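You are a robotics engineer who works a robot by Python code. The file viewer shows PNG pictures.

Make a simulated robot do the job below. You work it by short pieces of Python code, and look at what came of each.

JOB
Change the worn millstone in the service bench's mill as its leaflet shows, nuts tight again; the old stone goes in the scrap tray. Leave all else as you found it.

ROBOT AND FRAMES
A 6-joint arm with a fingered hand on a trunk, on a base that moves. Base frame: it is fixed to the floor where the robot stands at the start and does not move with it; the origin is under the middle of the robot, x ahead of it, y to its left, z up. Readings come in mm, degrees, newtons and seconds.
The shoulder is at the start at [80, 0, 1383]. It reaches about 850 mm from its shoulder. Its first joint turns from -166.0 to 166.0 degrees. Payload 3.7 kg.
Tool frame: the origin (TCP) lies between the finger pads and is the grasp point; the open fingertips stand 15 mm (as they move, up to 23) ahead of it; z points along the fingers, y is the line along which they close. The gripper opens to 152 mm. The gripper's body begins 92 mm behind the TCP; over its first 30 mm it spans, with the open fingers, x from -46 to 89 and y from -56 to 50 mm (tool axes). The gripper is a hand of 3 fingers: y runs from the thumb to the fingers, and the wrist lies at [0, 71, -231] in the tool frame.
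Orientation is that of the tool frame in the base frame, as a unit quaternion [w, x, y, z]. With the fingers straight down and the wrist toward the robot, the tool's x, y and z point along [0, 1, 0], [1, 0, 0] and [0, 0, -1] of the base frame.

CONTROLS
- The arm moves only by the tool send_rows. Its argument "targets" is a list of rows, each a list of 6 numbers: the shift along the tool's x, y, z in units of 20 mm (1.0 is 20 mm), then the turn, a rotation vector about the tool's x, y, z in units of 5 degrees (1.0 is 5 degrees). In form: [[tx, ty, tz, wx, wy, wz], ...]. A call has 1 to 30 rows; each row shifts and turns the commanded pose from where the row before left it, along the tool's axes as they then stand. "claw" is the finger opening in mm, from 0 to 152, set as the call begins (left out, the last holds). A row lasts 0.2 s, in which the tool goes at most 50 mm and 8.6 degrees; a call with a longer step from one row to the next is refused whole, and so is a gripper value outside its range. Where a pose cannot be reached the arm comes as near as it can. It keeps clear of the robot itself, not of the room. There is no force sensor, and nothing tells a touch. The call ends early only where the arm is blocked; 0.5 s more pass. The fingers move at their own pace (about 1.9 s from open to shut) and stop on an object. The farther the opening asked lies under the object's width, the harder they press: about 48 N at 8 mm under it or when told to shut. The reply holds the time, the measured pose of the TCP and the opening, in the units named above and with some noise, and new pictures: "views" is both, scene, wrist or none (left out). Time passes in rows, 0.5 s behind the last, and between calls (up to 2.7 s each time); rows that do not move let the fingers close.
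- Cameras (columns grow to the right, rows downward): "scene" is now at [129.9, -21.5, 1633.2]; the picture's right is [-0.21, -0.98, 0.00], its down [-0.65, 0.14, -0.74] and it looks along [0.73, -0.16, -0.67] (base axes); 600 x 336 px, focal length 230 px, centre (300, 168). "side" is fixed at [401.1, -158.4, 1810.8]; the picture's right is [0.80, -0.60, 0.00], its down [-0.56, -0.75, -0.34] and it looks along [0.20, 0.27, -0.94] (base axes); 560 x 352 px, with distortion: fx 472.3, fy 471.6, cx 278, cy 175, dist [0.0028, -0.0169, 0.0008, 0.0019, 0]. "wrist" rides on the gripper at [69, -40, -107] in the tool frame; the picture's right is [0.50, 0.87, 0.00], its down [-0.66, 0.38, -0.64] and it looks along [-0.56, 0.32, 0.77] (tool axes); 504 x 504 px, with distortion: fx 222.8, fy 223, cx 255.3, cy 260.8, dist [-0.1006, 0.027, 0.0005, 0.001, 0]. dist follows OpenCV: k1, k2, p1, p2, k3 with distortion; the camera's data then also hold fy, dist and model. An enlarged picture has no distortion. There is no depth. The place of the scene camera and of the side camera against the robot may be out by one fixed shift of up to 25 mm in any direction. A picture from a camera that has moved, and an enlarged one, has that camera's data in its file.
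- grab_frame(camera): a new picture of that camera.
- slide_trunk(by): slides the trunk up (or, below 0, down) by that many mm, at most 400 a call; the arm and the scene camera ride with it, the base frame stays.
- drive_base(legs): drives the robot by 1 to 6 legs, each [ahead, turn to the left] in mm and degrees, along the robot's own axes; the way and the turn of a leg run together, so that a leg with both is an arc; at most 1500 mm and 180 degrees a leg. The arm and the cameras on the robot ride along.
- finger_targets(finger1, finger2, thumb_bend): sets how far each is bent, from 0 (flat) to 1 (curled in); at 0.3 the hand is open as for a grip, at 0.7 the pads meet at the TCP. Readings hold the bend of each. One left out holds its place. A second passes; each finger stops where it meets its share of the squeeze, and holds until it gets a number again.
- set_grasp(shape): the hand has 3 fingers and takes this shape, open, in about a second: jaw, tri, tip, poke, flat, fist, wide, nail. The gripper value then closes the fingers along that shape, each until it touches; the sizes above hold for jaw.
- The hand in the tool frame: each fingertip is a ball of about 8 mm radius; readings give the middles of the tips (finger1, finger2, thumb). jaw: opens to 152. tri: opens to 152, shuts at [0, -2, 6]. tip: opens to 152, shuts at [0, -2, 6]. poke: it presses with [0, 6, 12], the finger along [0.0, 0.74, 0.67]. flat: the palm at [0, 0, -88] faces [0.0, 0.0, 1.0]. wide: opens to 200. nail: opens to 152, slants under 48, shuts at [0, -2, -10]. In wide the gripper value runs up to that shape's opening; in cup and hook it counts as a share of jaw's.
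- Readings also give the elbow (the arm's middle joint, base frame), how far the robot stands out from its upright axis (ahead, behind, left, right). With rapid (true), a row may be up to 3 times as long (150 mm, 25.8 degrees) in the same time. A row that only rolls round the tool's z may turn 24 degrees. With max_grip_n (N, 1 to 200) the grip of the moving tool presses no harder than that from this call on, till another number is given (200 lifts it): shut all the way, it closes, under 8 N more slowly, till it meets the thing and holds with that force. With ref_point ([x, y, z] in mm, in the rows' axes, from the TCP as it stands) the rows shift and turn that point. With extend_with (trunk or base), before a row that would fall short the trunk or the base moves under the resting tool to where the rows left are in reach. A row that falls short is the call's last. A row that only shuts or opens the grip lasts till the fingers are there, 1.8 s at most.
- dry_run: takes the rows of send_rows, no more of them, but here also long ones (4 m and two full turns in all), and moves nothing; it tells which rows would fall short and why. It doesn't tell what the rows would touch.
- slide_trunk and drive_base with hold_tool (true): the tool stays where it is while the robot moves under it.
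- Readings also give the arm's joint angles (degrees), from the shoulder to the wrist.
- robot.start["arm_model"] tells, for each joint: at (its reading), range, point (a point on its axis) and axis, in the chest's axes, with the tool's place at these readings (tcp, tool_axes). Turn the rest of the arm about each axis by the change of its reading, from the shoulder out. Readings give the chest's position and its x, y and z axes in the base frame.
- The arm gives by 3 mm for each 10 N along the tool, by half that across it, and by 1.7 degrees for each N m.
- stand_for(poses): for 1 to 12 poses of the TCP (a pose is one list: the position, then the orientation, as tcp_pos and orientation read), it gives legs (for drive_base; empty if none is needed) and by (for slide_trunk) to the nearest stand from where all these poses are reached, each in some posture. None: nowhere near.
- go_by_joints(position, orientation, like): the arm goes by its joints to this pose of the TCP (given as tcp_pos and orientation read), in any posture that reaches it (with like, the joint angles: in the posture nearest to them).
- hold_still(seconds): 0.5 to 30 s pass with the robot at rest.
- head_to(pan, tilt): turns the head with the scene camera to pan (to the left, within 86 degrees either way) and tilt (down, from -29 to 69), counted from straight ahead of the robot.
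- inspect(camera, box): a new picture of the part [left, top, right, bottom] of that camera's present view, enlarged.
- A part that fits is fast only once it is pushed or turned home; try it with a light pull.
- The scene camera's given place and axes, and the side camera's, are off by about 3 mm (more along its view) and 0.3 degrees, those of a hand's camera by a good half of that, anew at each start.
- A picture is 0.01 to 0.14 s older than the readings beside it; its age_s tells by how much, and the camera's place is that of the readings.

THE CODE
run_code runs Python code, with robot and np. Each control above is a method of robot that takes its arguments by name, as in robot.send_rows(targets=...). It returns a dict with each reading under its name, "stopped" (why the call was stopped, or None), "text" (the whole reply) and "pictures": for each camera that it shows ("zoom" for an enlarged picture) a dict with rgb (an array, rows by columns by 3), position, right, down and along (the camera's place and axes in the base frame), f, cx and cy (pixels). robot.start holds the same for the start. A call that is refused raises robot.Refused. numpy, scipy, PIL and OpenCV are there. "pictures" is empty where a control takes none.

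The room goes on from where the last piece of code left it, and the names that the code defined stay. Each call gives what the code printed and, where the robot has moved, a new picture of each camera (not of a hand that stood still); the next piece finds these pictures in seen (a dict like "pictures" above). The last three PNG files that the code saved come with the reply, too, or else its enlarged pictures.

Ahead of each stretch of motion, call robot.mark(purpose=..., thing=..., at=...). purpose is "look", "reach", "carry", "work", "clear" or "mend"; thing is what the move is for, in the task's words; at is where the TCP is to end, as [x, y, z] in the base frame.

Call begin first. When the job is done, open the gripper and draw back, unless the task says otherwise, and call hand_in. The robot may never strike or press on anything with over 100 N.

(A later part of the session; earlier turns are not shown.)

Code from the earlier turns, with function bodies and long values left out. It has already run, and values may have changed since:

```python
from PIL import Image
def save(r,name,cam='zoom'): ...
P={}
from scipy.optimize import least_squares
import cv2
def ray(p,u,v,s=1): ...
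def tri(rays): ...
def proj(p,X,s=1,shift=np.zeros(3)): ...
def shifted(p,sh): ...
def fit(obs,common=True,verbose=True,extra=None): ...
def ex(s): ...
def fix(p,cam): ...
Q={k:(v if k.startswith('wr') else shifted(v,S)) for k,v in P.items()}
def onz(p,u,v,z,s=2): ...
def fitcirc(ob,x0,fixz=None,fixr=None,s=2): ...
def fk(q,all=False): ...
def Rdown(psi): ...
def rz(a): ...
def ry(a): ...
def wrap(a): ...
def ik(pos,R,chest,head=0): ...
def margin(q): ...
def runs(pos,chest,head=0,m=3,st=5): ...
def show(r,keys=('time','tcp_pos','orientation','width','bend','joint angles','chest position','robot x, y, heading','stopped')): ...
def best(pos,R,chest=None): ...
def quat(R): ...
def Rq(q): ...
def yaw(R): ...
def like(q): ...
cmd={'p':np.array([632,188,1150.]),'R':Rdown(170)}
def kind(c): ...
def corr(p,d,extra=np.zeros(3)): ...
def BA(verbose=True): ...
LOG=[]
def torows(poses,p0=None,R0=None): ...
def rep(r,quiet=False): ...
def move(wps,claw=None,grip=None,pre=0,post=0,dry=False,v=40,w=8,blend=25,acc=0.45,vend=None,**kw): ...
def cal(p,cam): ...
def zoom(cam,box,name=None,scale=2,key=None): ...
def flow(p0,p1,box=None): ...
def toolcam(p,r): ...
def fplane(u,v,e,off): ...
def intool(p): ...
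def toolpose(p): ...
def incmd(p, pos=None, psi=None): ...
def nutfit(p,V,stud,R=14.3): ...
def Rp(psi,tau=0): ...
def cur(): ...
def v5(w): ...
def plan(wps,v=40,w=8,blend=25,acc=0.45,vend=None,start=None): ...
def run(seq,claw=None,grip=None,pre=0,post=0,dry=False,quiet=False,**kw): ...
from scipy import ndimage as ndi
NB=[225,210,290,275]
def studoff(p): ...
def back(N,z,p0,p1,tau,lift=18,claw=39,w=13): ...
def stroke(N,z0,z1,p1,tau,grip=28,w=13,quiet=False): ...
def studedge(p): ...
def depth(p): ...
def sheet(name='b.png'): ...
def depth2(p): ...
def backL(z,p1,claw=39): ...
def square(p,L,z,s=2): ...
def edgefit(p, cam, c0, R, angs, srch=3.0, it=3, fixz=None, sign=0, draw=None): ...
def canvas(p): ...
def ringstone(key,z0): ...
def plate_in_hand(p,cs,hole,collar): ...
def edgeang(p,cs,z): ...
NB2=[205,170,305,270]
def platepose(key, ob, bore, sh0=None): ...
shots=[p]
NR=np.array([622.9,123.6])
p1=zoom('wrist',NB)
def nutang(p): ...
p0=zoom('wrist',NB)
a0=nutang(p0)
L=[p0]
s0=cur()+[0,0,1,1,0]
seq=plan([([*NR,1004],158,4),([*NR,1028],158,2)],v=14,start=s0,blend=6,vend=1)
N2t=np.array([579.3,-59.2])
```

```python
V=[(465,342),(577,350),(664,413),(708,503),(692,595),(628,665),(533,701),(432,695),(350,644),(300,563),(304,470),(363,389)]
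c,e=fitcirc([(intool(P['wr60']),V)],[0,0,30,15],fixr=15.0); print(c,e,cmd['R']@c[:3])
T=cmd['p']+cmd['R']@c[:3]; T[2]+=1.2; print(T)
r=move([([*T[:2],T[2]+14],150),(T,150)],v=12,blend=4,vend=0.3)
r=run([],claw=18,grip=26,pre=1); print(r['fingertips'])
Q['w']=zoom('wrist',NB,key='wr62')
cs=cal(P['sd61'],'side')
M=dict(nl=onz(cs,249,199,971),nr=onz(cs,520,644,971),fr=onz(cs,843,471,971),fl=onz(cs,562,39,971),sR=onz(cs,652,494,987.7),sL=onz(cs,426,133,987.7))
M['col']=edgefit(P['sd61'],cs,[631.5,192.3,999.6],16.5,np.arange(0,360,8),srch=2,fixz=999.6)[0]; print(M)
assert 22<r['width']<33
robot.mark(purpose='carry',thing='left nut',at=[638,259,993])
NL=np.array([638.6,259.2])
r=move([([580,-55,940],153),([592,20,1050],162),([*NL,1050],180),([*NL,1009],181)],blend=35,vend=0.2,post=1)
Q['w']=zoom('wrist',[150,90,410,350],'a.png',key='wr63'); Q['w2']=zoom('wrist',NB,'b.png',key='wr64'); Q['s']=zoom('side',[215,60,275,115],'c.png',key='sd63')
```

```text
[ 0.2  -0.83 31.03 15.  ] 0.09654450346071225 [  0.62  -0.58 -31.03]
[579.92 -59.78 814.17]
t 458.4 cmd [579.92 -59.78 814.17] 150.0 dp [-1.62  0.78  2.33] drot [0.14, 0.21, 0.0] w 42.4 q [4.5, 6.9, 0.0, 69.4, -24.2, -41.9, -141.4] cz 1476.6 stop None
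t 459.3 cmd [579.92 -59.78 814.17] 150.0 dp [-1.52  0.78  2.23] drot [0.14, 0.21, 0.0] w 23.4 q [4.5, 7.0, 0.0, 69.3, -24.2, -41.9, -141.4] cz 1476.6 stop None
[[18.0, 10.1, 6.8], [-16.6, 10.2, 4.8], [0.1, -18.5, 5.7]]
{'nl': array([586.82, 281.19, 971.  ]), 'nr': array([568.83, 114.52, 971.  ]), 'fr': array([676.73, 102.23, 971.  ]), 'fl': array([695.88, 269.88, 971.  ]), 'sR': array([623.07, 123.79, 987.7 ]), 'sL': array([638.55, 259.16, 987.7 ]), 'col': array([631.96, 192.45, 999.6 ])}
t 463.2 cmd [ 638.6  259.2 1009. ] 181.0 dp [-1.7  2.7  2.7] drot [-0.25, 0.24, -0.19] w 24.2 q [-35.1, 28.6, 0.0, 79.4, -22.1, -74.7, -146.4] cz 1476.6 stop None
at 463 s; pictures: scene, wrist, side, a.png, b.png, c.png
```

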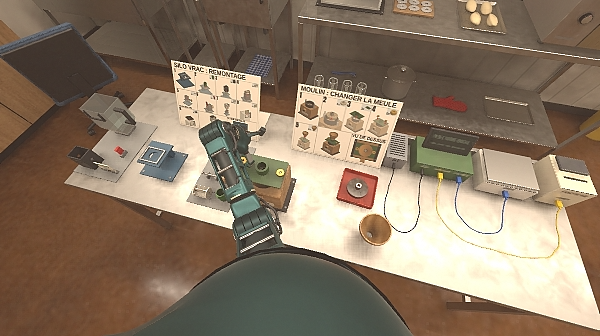

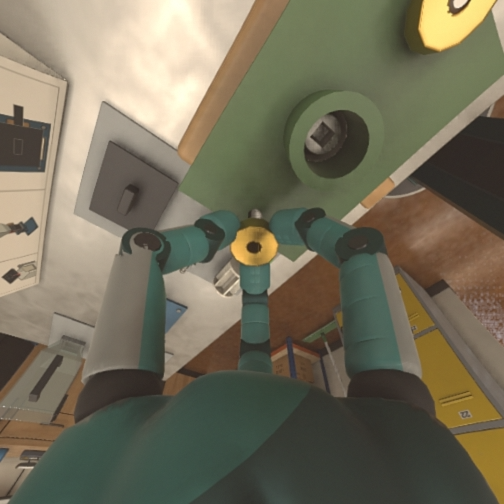

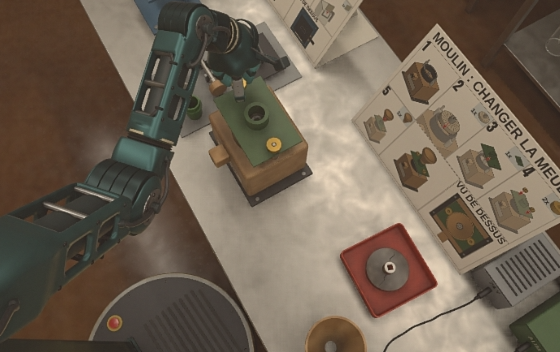

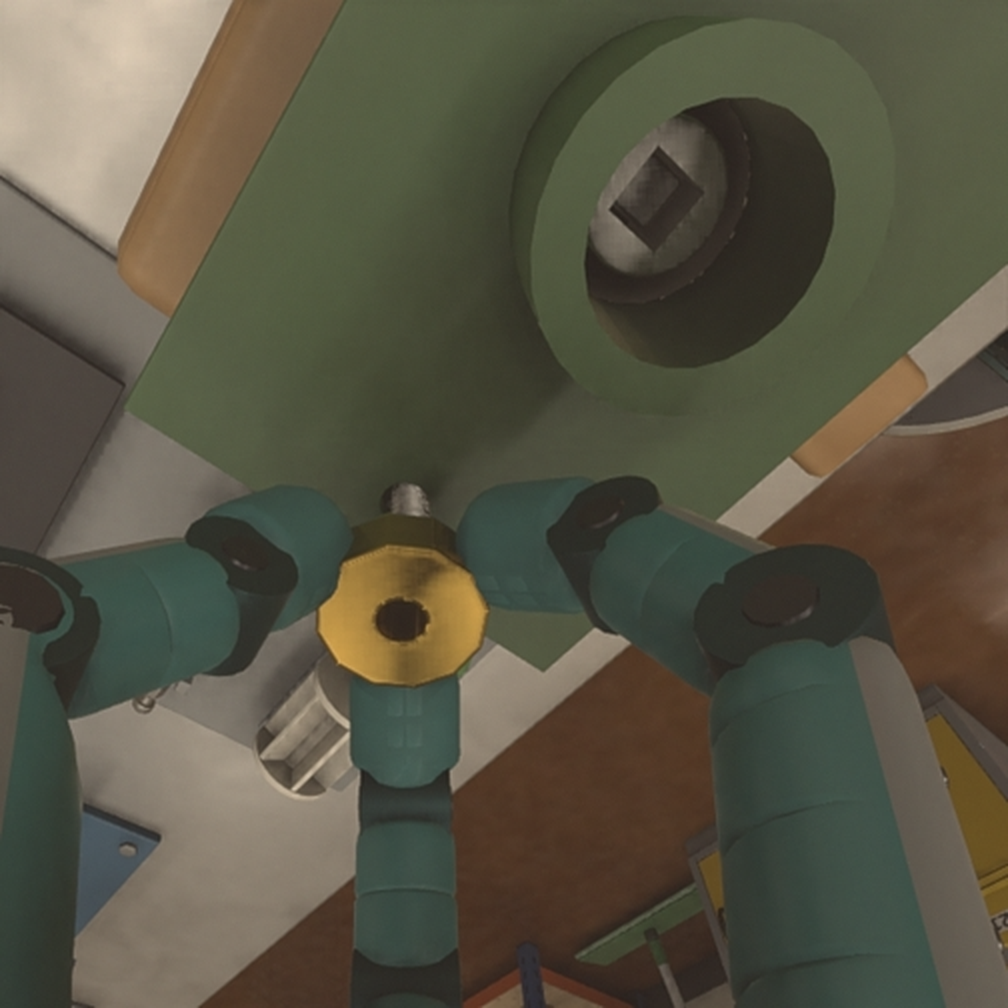

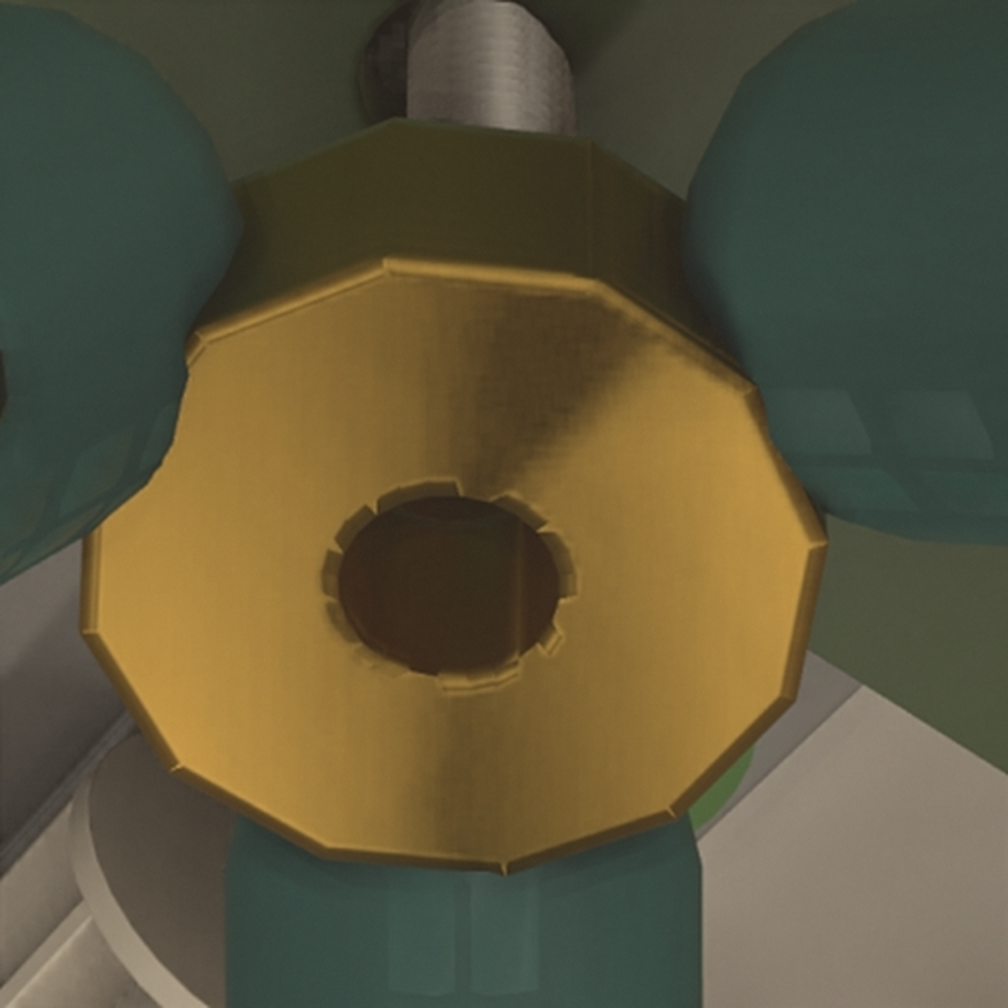

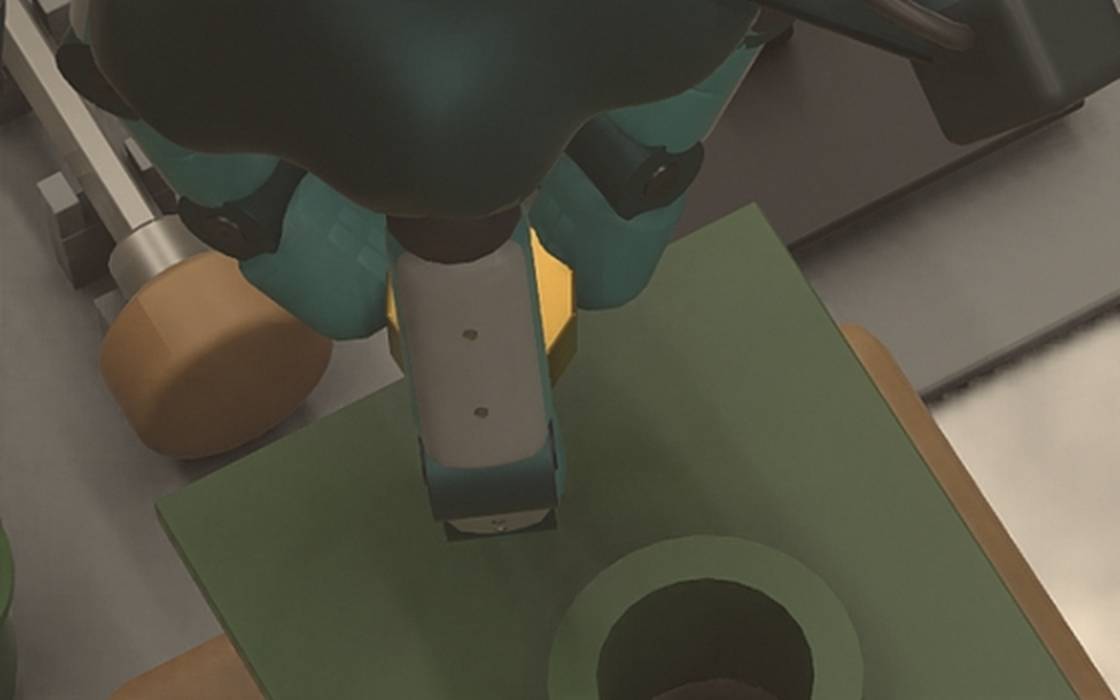

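```python
x,q=platepose('wr63',dict(fl=(127,409),nl=(543,672)),[(585,265),(635,145),(745,97),(835,195),(790,315),(690,367),(612,335)])
V=[(385,258),(598,280),(757,385),(828,546),(798,700),(676,818),(505,876),(173,769),(80,633)]
c,e=fitcirc([(intool(P['wr64']),V)],[0,0,0,15],fixr=15.0); print('nut in tool',c,e)
nutw=cmd['p']+x[:3]+cmd['R']@c[:3]; print('nut top',nutw,'needed',M['sL'][:2]-nutw[:2])
q2=incmd(P['wr64'],cmd['p']+x[:3],cmd['psi']+x[3]); print('stud base arc',fitcirc([(q2,[(409,50),(425,15),(520,8),(548,30),(568,60)])],[638,259,971,4],fixz=970.5,fixr=4.0))
print('side nut',fitcirc([(Q['s'],[(387,310),(533,230),(574,268),(577,310),(550,350)])],[638,259,1010,15],fixz=nutw[2],fixr=15))
```

```text
hand shift [-0.57  2.48  1.2  -0.07] res [-0.23 -1.08 -1.05  1.88 -1.32  0.03  0.59  0.05 -0.39  0.24 -0.55 -1.4 ]
nut in tool [ 0.65 -1.48 -0.86 15.  ] 0.15383320940571557
nut top [ 639.52  261.05 1011.06] needed [-0.97 -1.89]
stud base arc (array([638.6, 259.8, 970.5,   4. ]), np.float64(0.13132373026257482))
side nut (array([ 638.82,  260.31, 1011.06,   15.  ]), np.float64(0.4523057726194327))
at 463 s; pictures: none, as the robot has not moved
```

```python
NLc=NL+[-0.7,-1.25]
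robot.mark(purpose='work',thing='left nut onto its stud',at=[638,259,993])
r=move([([*NLc,1005],181),([*NLc,995.3],181)],v=3.5,blend=1)
Q['w2']=zoom('wrist',NB,'b.png',key='wr65'); Q['w']=zoom('wrist',[150,90,410,350],'a.png',key='wr66')
```

```text
t 464.9 cmd [637.9  257.95 995.3 ] 181.0 dp [-0.6   1.75  1.7 ] drot [-0.25, 0.24, -0.19] w 24.4 q [-34.9, 27.9, 0.0, 77.4, -22.4, -72.2, -145.4] cz 1476.6 stop None
at 465 s; pictures: scene, wrist, side, b.png, a.png
```

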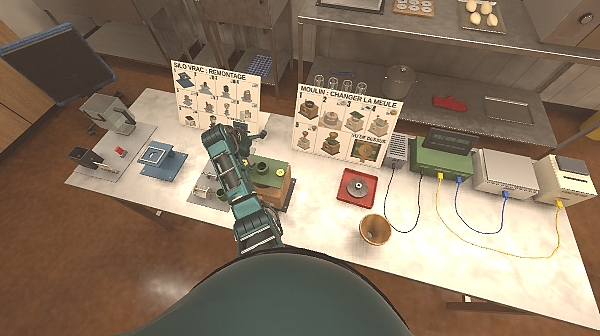

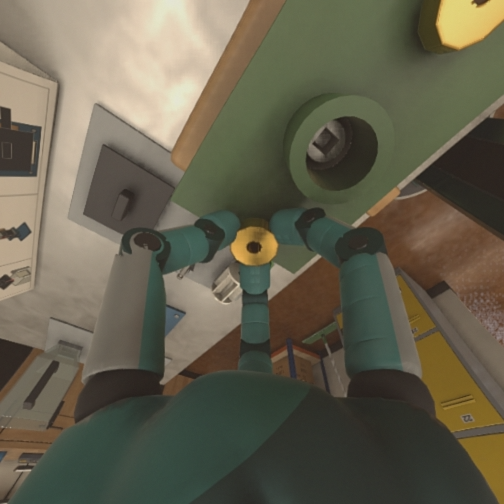

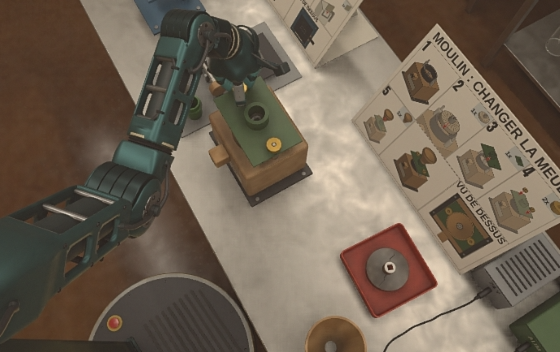

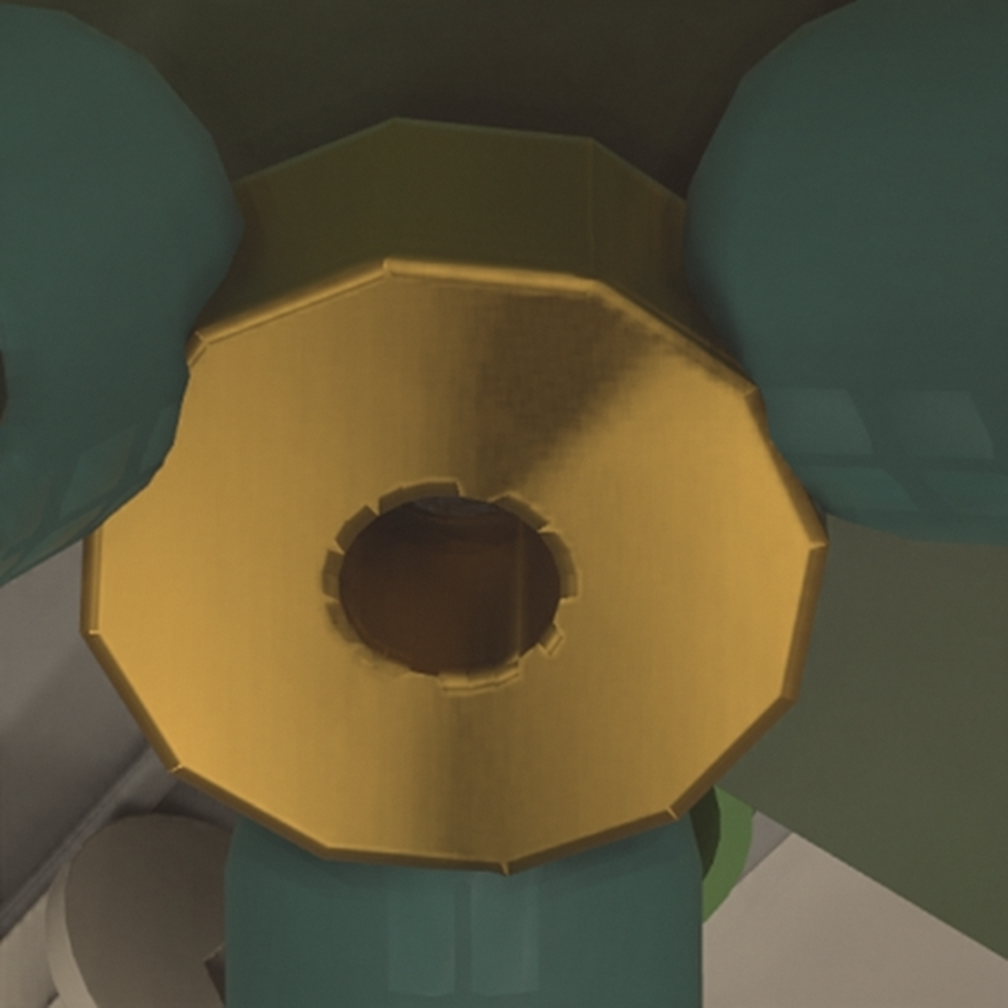

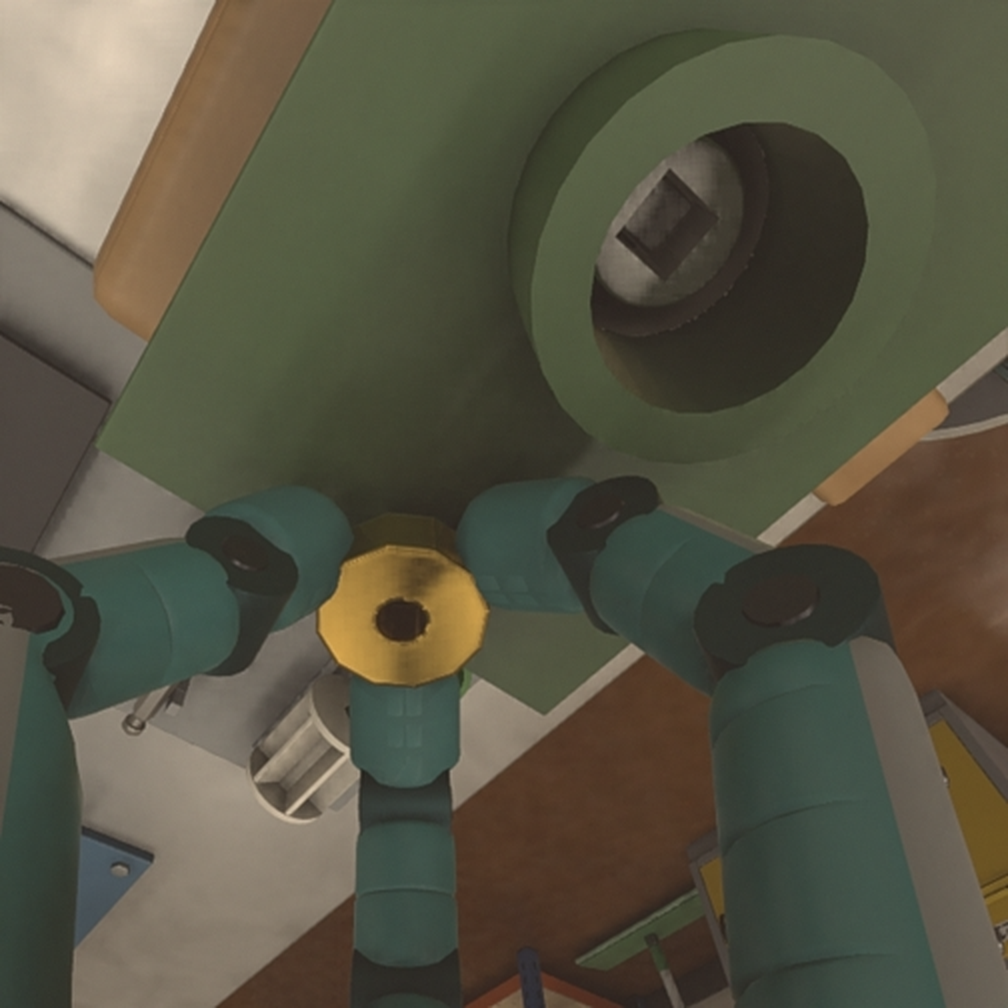

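```python
print(cmd, c, NL, NR)
print(LOG[-3:])
p=zoom('wrist',NB,'nb.png',key='L0')
print(depth2(p))
```

```text
{'p': array([637.9 , 257.95, 995.3 ]), 'R': array([[ 0.02, -1.  ,  0.  ],
       [-1.  , -0.02,  0.  ],
       [ 0.  ,  0.  , -1.  ]]), 'psi': np.float64(181.0), 'r': {'stopped': None, 'text': "time: 464.9\ntcp_pos: [637.3, 259.7, 997.0]\norientation: [0.003, 0.712, -0.702, 0.0]\nwidth: 24.4\nshape: jaw\nbend: [0.65, 0.65, 0.64]\nfingertips: [[16.7, 10.0, 5.1], [-15.9, 10.2, 4.8], [0.1, -18.5, 5.7]]\njoint angles: [-34.9, 27.9, 0.0, 77.4, -22.4, -72.2, -145.4]\nelbow: [350.3, 111.6, 1188.9]\njoints allow a turn about the tool's z of: [90.0, -20.0]\ntrunk travel left (down, up): [-839.0, 1.0]\nrobot x, y, heading: [113.8, -3.2, 0.5]\nstands out: [586.0, 268.0, 319.0, 304.0]\nchest position: [116.5, -0.2, 1476.6]\nchest axes: [[1.0, 0.0013, 0.0], [-0.0013, 1.0, 0.0], [0.0, 0.0, 1.0]]\nhead pan, tilt: [8.1, 59.9]", 'time': 464.9, 'tcp_pos': [637.3, 259.7, 997.0], 'orientation': [0.003, 0.712, -0.702, 0.0], 'width': 24.4, 'shape': 'jaw', 'bend': [0.65, 0.65, 0.64], 'fingertips': [[16.7, 10.0, 5.1], [-15.9, 10.2, 4.8], [0.1, -18.5, 5.7]], 'joint angles': [-34.9, 27.9, 0.0, 77.4, -22.4, -72.2, -145.4], 'elbow': [350.3, 111.6, 1188.9], "joints allow a turn about the tool's z of": [90.0, -20.0], 'trunk travel left (down, up)': [-839.0, 1.0], 'robot x, y, heading': [113.8, -3.2, 0.5], 'stands out': [586.0, 268.0, 319.0, 304.0], 'chest position': [116.5, -0.2, 1476.6], 'chest axes': [[1.0, 0.0013, 0.0], [-0.0013, 1.0, 0.0], [0.0, 0.0, 1.0]], 'head pan, tilt': [8.1, 59.9], 'pictures': {}}, 'tau': np.float64(0.0)} [ 0.65 -1.48 -0.86 15.  ] [638.6 259.2] [622.9 123.6]
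[(459.3, array([579.92, -59.78, 814.17]), np.float64(150.0), array([-1.52,  0.78,  2.23]), array([0.14, 0.21, 0.  ]), 23.4), (463.2, array([ 638.6,  259.2, 1009. ]), np.float64(181.0), array([-1.7,  2.7,  2.7]), array([-0.25,  0.24, -0.19]), 24.2), (464.9, array([637.9 , 257.95, 995.3 ]), np.float64(181.0), array([-0.6 ,  1.75,  1.7 ]), array([-0.25,  0.24, -0.19]), 24.4)]
nan
at 465 s; pictures: nb.png
```

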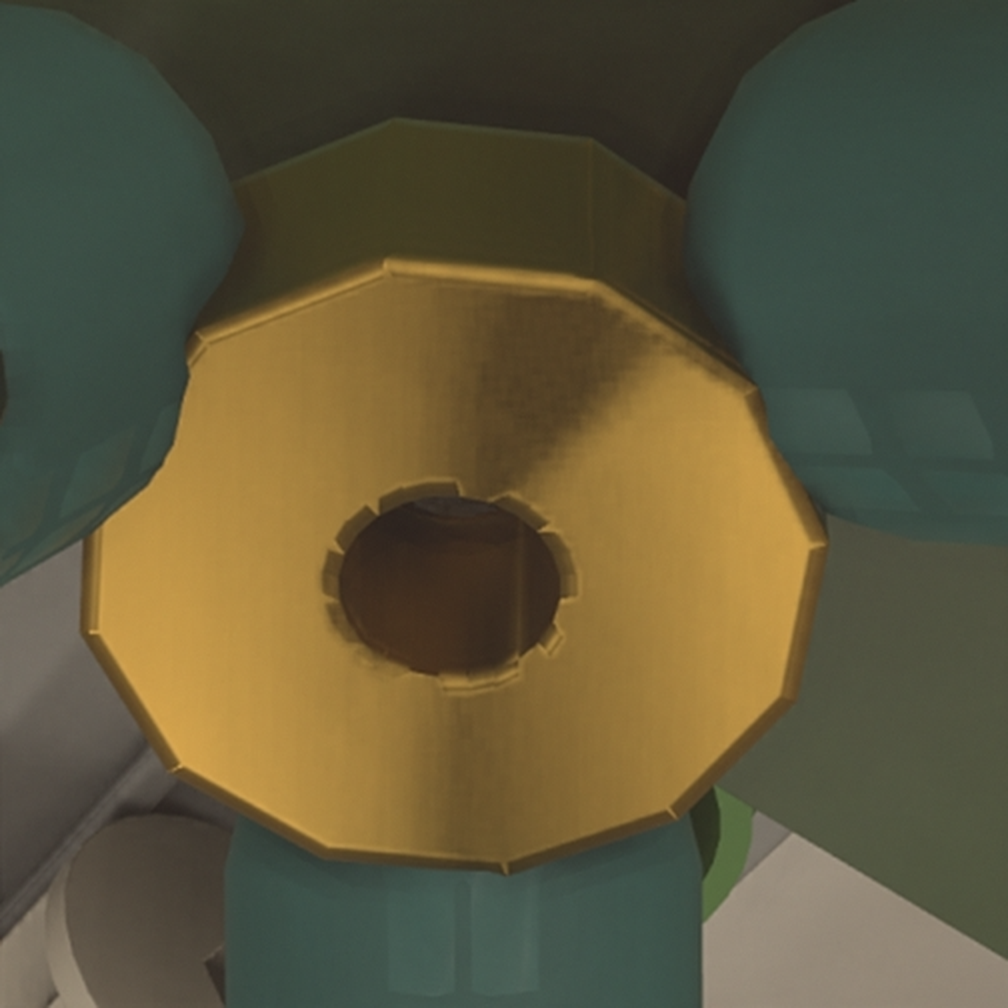

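```python
cmd['p']=cmd['p']+np.array([-0.6,1.8,1.3])
cN=np.array([c[0],c[1],0]); Nax=(cmd['p']+cmd['R']@cN)[:2]
zt=993.0+c[2]-1.8
print(cmd['p'],Nax,zt)
robot.mark(purpose='work',thing='left nut',at=[float(cmd['p'][0]),float(cmd['p'][1]),float(zt)])
r=move([([cmd['p'][0],cmd['p'][1],zt],181)],v=3,post=1)
p=zoom('wrist',NB,'nb.png',key='L1')
print(depth2(p), nutang(P['L1']), r['tcp_pos'])
```

```text
[637.3  259.75 996.6 ] [638.79 259.12] 990.3379193179796
t 466.4 cmd [637.3  259.75 990.34] 181.0 dp [ 0.1  -0.55  1.96] drot [-0.32, -0.16, -0.03] w 24.6 q [-35.0, 27.7, 0.0, 76.7, -22.7, -71.2, -145.0] cz 1478.1 stop None
3.4 21.3 [637.4, 259.2, 992.3]
at 466 s; pictures: scene, wrist, side, nb.png
```

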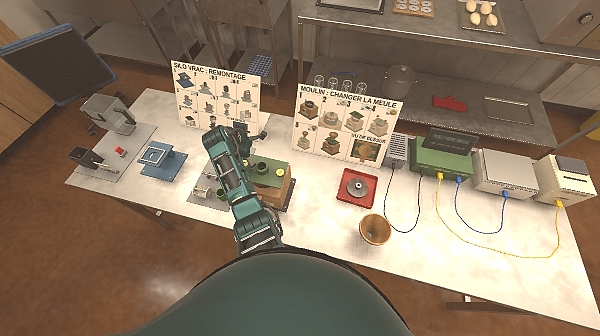

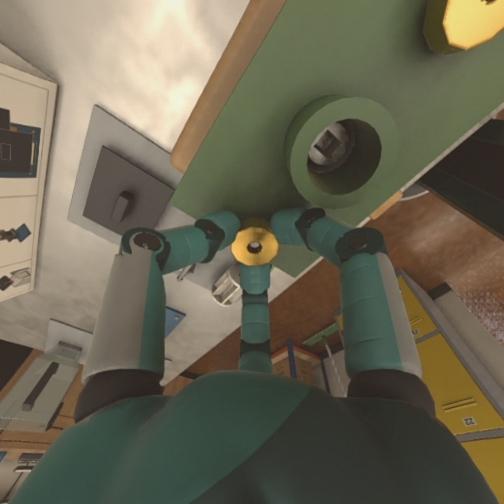

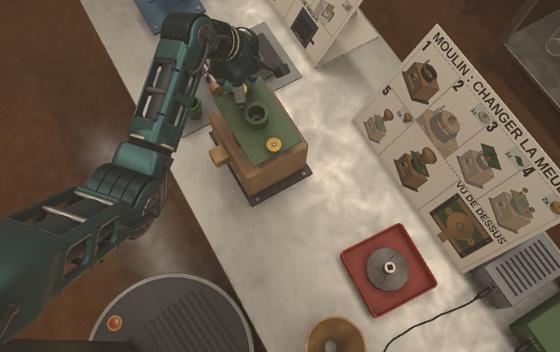

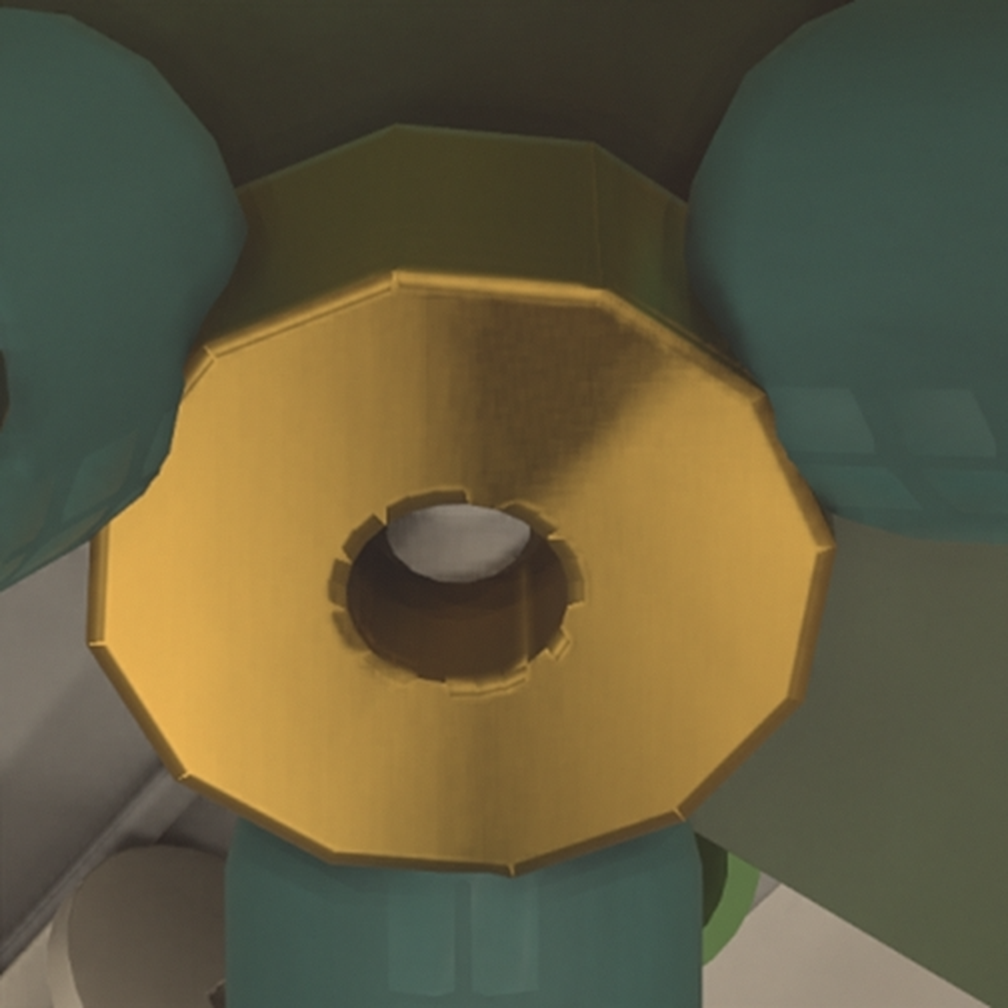

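```python
seq=plan([([*Nax,zt-0.4],105)],w=11,acc=0.4,start=np.r_[Nax,zt,181,0]); seq=[np.r_[s[:3]-Rdown(s[3])@cN,s[3:]] for s in seq]
robot.mark(purpose='work',thing='left nut',at=[float(x) for x in seq[-1][:3]])
r=run(seq,rapid=True)
p=zoom('wrist',NB,'nb.png',key='L2')
print(depth2(p), nutang(P['L2']), r['tcp_pos'])
turned=76
```

```text
t 468.7 cmd [639.04 260.72 989.94] 105.0 dp [-0.34 -2.02  1.86] drot [-0.13, 0.1, 0.17] w 24.6 q [-37.7, 48.5, 0.0, 37.1, -37.2, -101.0, -69.8] cz 1478.1 stop None
5.7 20.8 [638.7, 258.7, 991.8]
at 469 s; pictures: scene, wrist, side, nb.png
```

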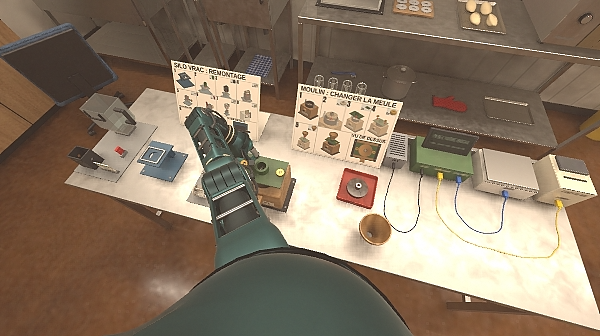

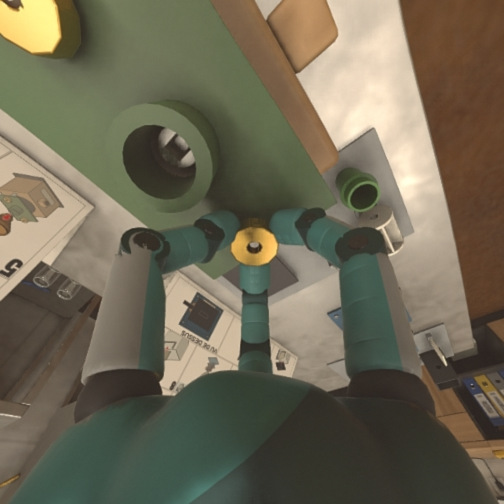

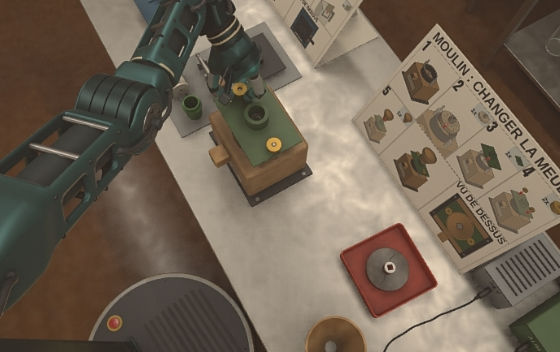

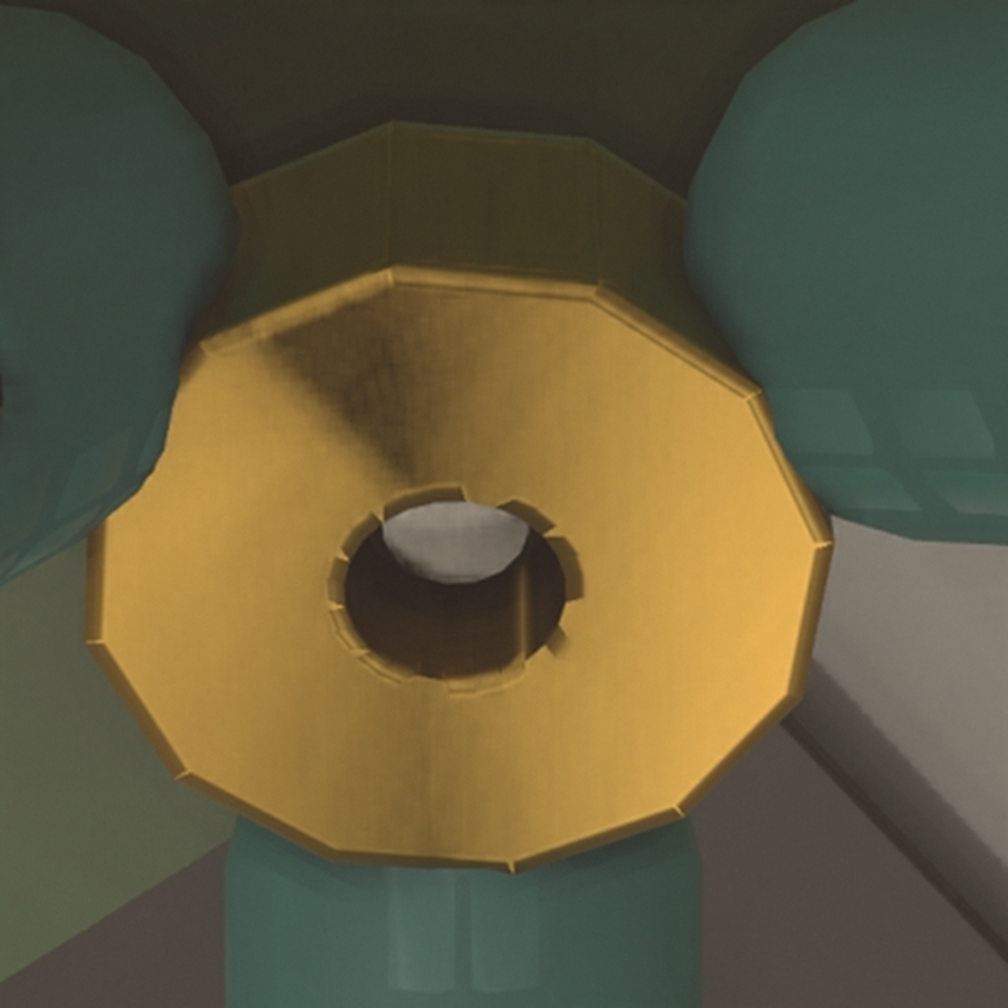

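```python
NL=np.array([638.6,259.6])
zl=lambda t: 987.7+max(6.1-t/360*1.5,0)-0.6
robot.mark(purpose='work',thing='left nut',at=[638.6,259.6,float(zl(turned))])
shots=[]
def cyc(grip=28,w=15,p1=105):
    global turned
    z=zl(turned)
    r0=backL(z,181); d0=LOG[-1][3].copy()
    r=stroke(NL,z,z-0.9,p1,0,grip=grip,w=w,quiet=True); turned+=181-p1
    p=zoom('wrist',NB,key='Lx'); shots.append(P['Lx']['rgb'])
    print(turned,'t',r['time'],'open dp',d0,'dp',LOG[-1][3],'drot',np.round(LOG[-1][4],2).tolist(),'w',r['width'],'depth',depth2(p),'ang',nutang(P['Lx']))
    return p
for i in range(2): p=cyc()
Image.fromarray(np.hstack(shots)).save('nb.png')
```

```text
152 t 474.3 open dp [-0.7   0.5  -0.38] dp [ 0.7  -1.6  -0.78] drot [-0.26, 0.2, -0.18] w 24.6 depth 7.1 ang 6.3
228 t 479.9 open dp [0.3  1.1  0.73] dp [ 0.3  -2.6   1.53] drot [-0.36, 0.07, 0.17] w 24.8 depth 8.6 ang 22.4
at 480 s; pictures: scene, wrist, side, nb.png
```

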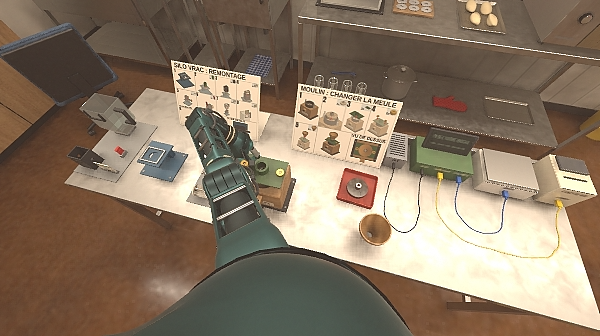

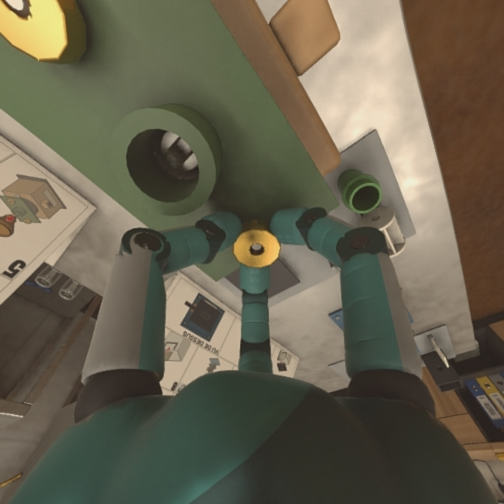

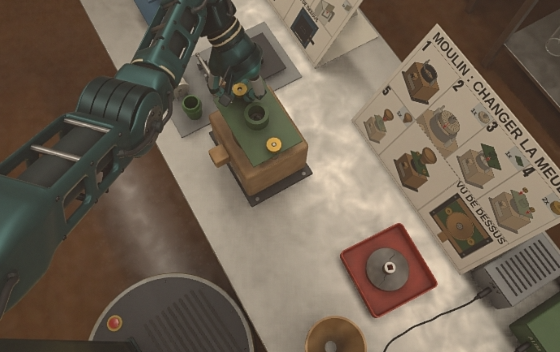

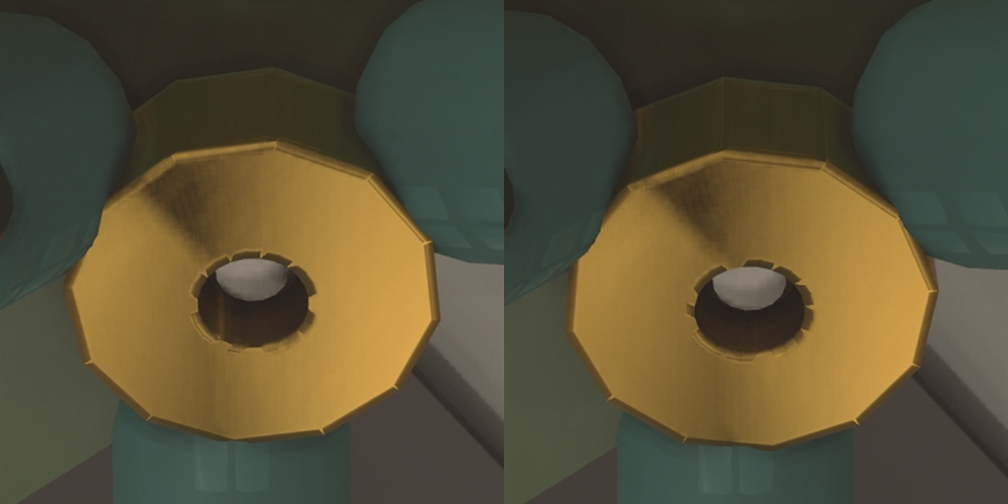

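```python
NL=np.array([638.6,259.3]); shots=[]
robot.mark(purpose='work',thing='left nut',at=[638.6,259.3,float(zl(836))])
for i in range(8):
    p=cyc()
    d=depth2(p)
    if not abs(d-(3.4+turned/76*2.0))<4 or abs(LOG[-1][4][2])>0.9: print('check'); break
Image.fromarray(np.vstack([np.hstack(shots[:2]),np.hstack(shots[-2:])])).save('nb.png')
```

```text
304 t 485.6 open dp [-0.3   0.9   0.95] dp [ 0.7  -0.1  -0.65] drot [-0.13, 0.1, 0.06] w 29.4 depth 11.6 ang 7.7
380 t 490.8 open dp [-0.5   2.2  -0.23] dp [ 1.7  -2.   -1.13] drot [-0.21, -0.14, 0.06] w 24.0 depth 13.3 ang 22.8
456 t 496.1 open dp [-1.3   0.6   1.58] dp [-1.3  -2.   -0.82] drot [-0.36, 0.07, -0.07] w 27.9 depth 15.8 ang 8.0
532 t 501.6 open dp [-0.5  1.2  0.9] dp [ 0.4 -0.6  0.6] drot [0.01, -0.11, -0.3] w 25.9 depth 17.9 ang 23.0
608 t 507.3 open dp [0.4  0.9  1.62] dp [ 0.6  -1.8   0.52] drot [-0.34, -0.04, -0.07] w 24.1 depth 19.8 ang 8.4
684 t 512.7 open dp [-0.5   0.3   0.23] dp [-0.9  -0.1   0.93] drot [-0.34, -0.04, -0.07] w 30.9 depth 20.9 ang 23.3
760 t 518.2 open dp [0.   1.6  1.35] dp [-1.1  -0.7   0.65] drot [-0.24, 0.08, -0.18] w 26.2 depth 23.9 ang 8.5
836 t 523.6 open dp [-0.8   1.    0.67] dp [ 0.8  -1.3  -0.33] drot [-0.21, -0.14, -0.18] w 26.9 depth 25.7 ang 23.7
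at 524 s; pictures: scene, wrist, side, nb.png
```

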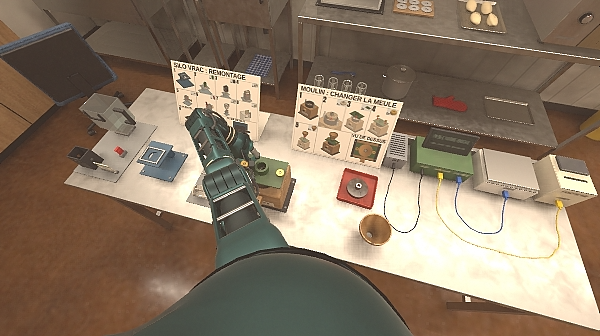

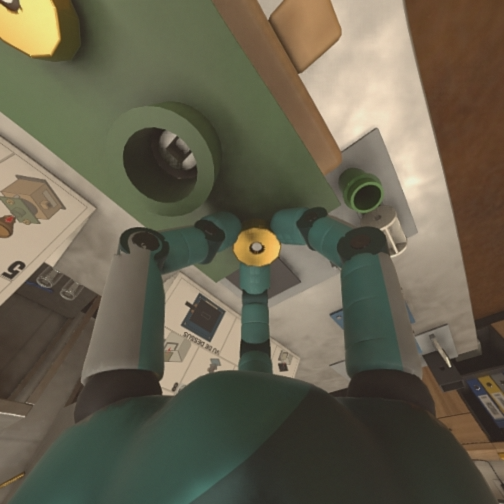

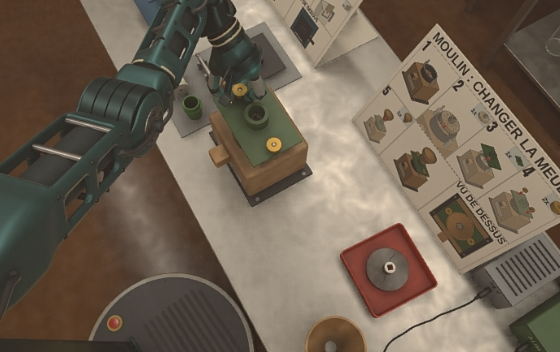

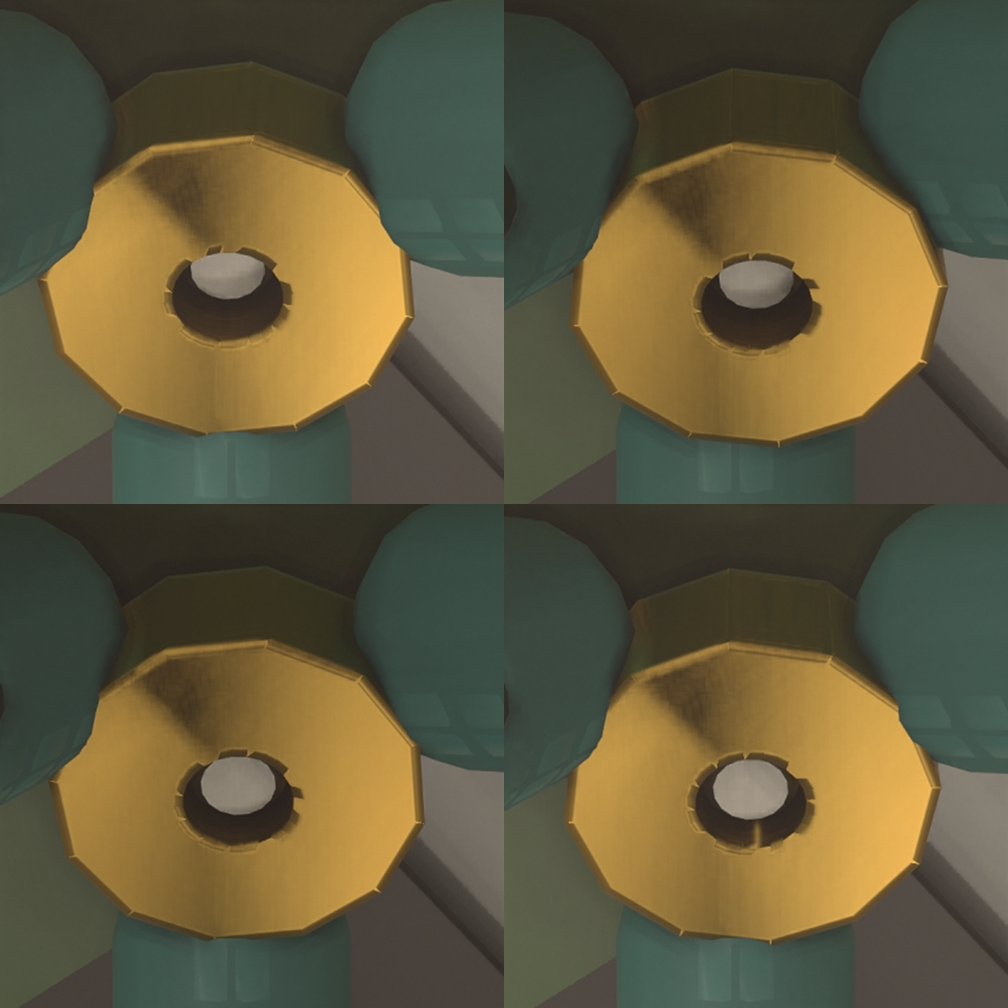

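```python
shots=[]
robot.mark(purpose='work',thing='left nut',at=[638.6,259.3,float(zl(1444))])
for i in range(8):
    p=cyc()
    d=depth2(p)
    if not abs(d-(3.4+turned/76*2.05))<4 or abs(LOG[-1][4][2])>0.9: print('check'); break
Image.fromarray(np.vstack([np.hstack(shots[:2]),np.hstack(shots[-2:])])).save('nb.png')
```

```text
912 t 529.0 open dp [-1.1   1.    0.28] dp [-0.2  -1.1   0.78] drot [-0.44, -0.17, 0.06] w 29.3 depth 28.4 ang 8.8
988 t 534.4 open dp [0.5 1.3 1.7] dp [0.  0.3 2. ] drot [-0.03, 0.23, -0.18] w 29.7 depth 30.1 ang 23.1
1064 t 539.8 open dp [0.2  1.4  2.22] dp [ 0.6  -1.5   1.62] drot [-0.21, -0.14, -0.18] w 29.9 depth 31.7 ang 8.3
1140 t 545.2 open dp [-1.1   0.1   0.93] dp [-0.4  -0.8   1.23] drot [-0.21, -0.14, -0.18] w 25.0 depth 33.0 ang 23.3
1216 t 551.6 open dp [-1.1   1.    1.55] dp [-0.9  -1.1   1.55] drot [-0.36, 0.07, -0.05] w 23.3 depth 35.9 ang 8.1
1292 t 557.0 open dp [-2.5   0.3   1.47] dp [-0.4  -2.1   0.97] drot [-0.24, 0.08, -0.07] w 28.4 depth 37.2 ang 22.8
1368 t 562.4 open dp [-0.7   1.2   0.68] dp [ 0.7  -2.5   0.68] drot [0.1, 0.13, -0.07] w 25.9 depth 39.9 ang 8.0
1444 t 567.9 open dp [-1.2  0.5  1.1] dp [-0.9  0.9  1.1] drot [0.01, -0.11, 0.06] w 28.3 depth 41.5 ang 22.9
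at 568 s; pictures: scene, wrist, side, nb.png
```

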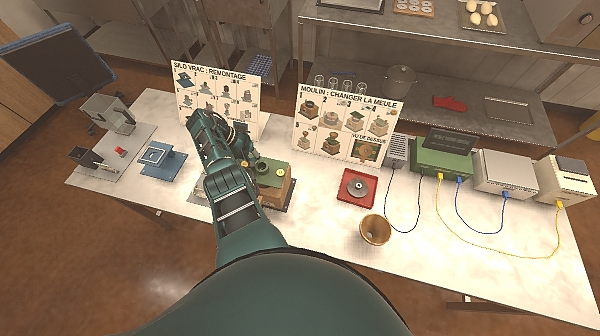

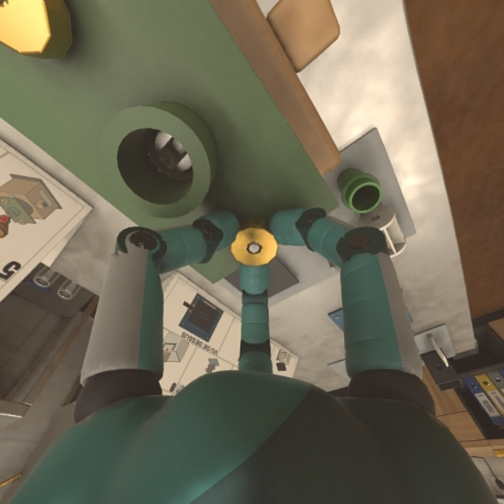

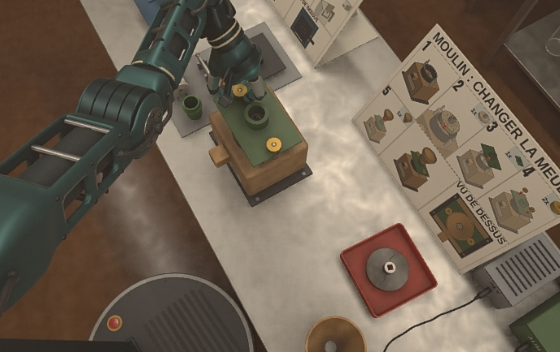

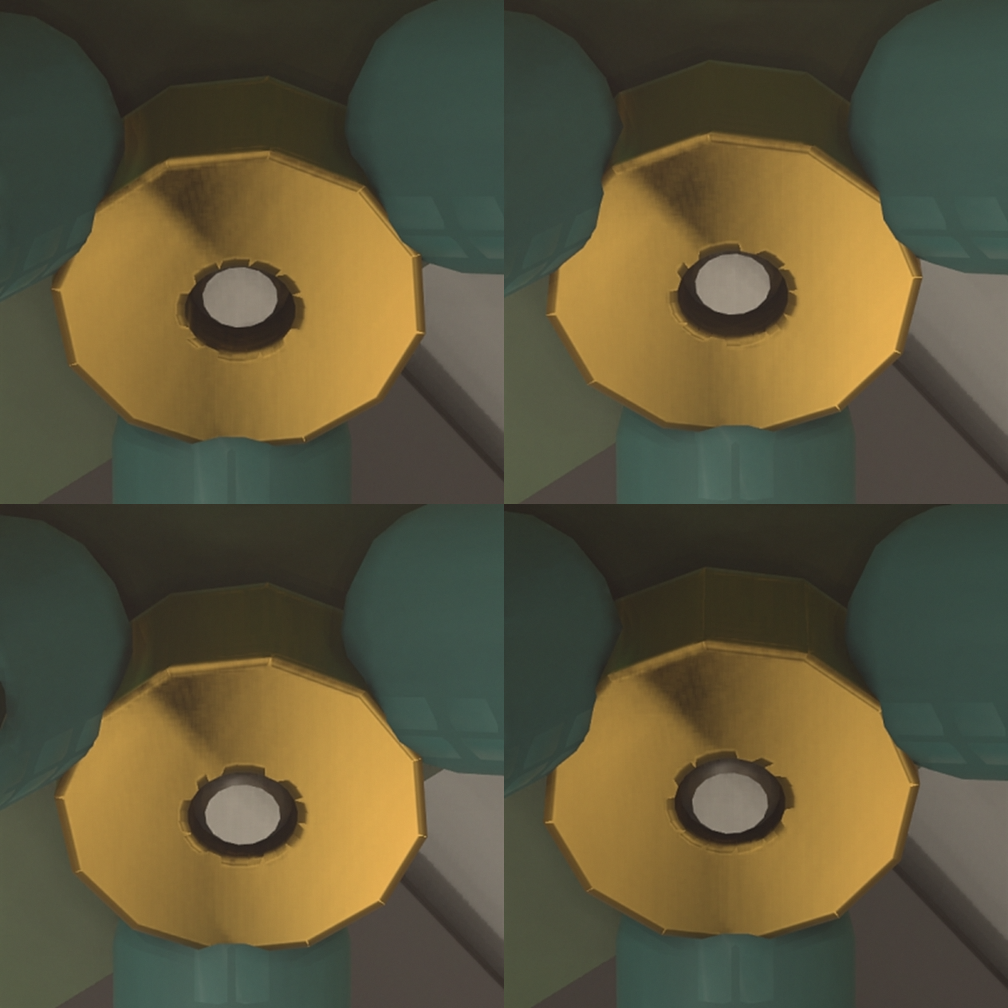

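```python
shots=[]
robot.mark(purpose='work',thing='left nut',at=[638.6,259.3,986.2])
p=cyc(grip=42,w=11)
Image.fromarray(shots[-1]).save('nb.png')
L=[l for l in LOG if abs(l[1][1]-123.6)<4 and l[1][2]<1000]
for l in L[-12:]: print(l[0],l[1],round(float(l[2])),'dp',l[3],l[4],l[5])
```

```text
1520 t 573.2 open dp [-1.3   0.7   2.82] dp [ 0.2  -1.    0.92] drot [-0.13, 0.1, 0.06] w 27.8 depth 42.5 ang 6.0
436.7 [622.9 123.6 987.5] 185 dp [-0.9  1.5  2.9] [-0.24 -0.02 -0.04] 39.9
439.1 [622.9 123.6 987.3] 165 dp [-0.7  0.9  0.3] [-0.44  0.33  0.14] 28.7
440.4 [622.9 123.6 987.3] 150 dp [-0.5  0.5  0.3] [0.02 0.23 0.48] 28.7
441.7 [622.9 123.6 987.3] 135 dp [2.  0.3 1.7] [-0.24  0.08  0.33] 28.8
443.1 [622.9 123.6 987.3] 120 dp [ 2.  -0.2  1.7] [-0.33  0.36  0.28] 28.9
444.4 [622.9 123.6 987.3] 105 dp [ 1.1 -0.6 -0.1] [-0.22  0.14  0.64] 28.8
445.5 [622.9 123.6 987.3] 95 dp [ 0.9 -0.8 -0.1] [-0.32  0.41  0.51] 28.8
448.8 [622.9 123.6 987.3] 185 dp [-2.   2.4  2.2] [-0.01  0.07  0.03] 39.1
448.8 [622.9 123.6 987.3] 185 dp [-2.   2.4  2.2] [-0.01  0.07  0.03] 39.1
450.5 [622.9 123.6 987.2] 175 dp [0.4 2.4 0. ] [-0.04  0.09  0.79] 30.9
451.7 [622.9 123.6 987.2] 163 dp [1.  1.6 0. ] [-0.18  0.03  0.81] 31.1
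453.0 [622.9 123.6 987.2] 151 dp [1.3 1.2 0. ] [-0.24  0.14  1.23] 31.0
at 573 s; pictures: scene, wrist, side, nb.png
```

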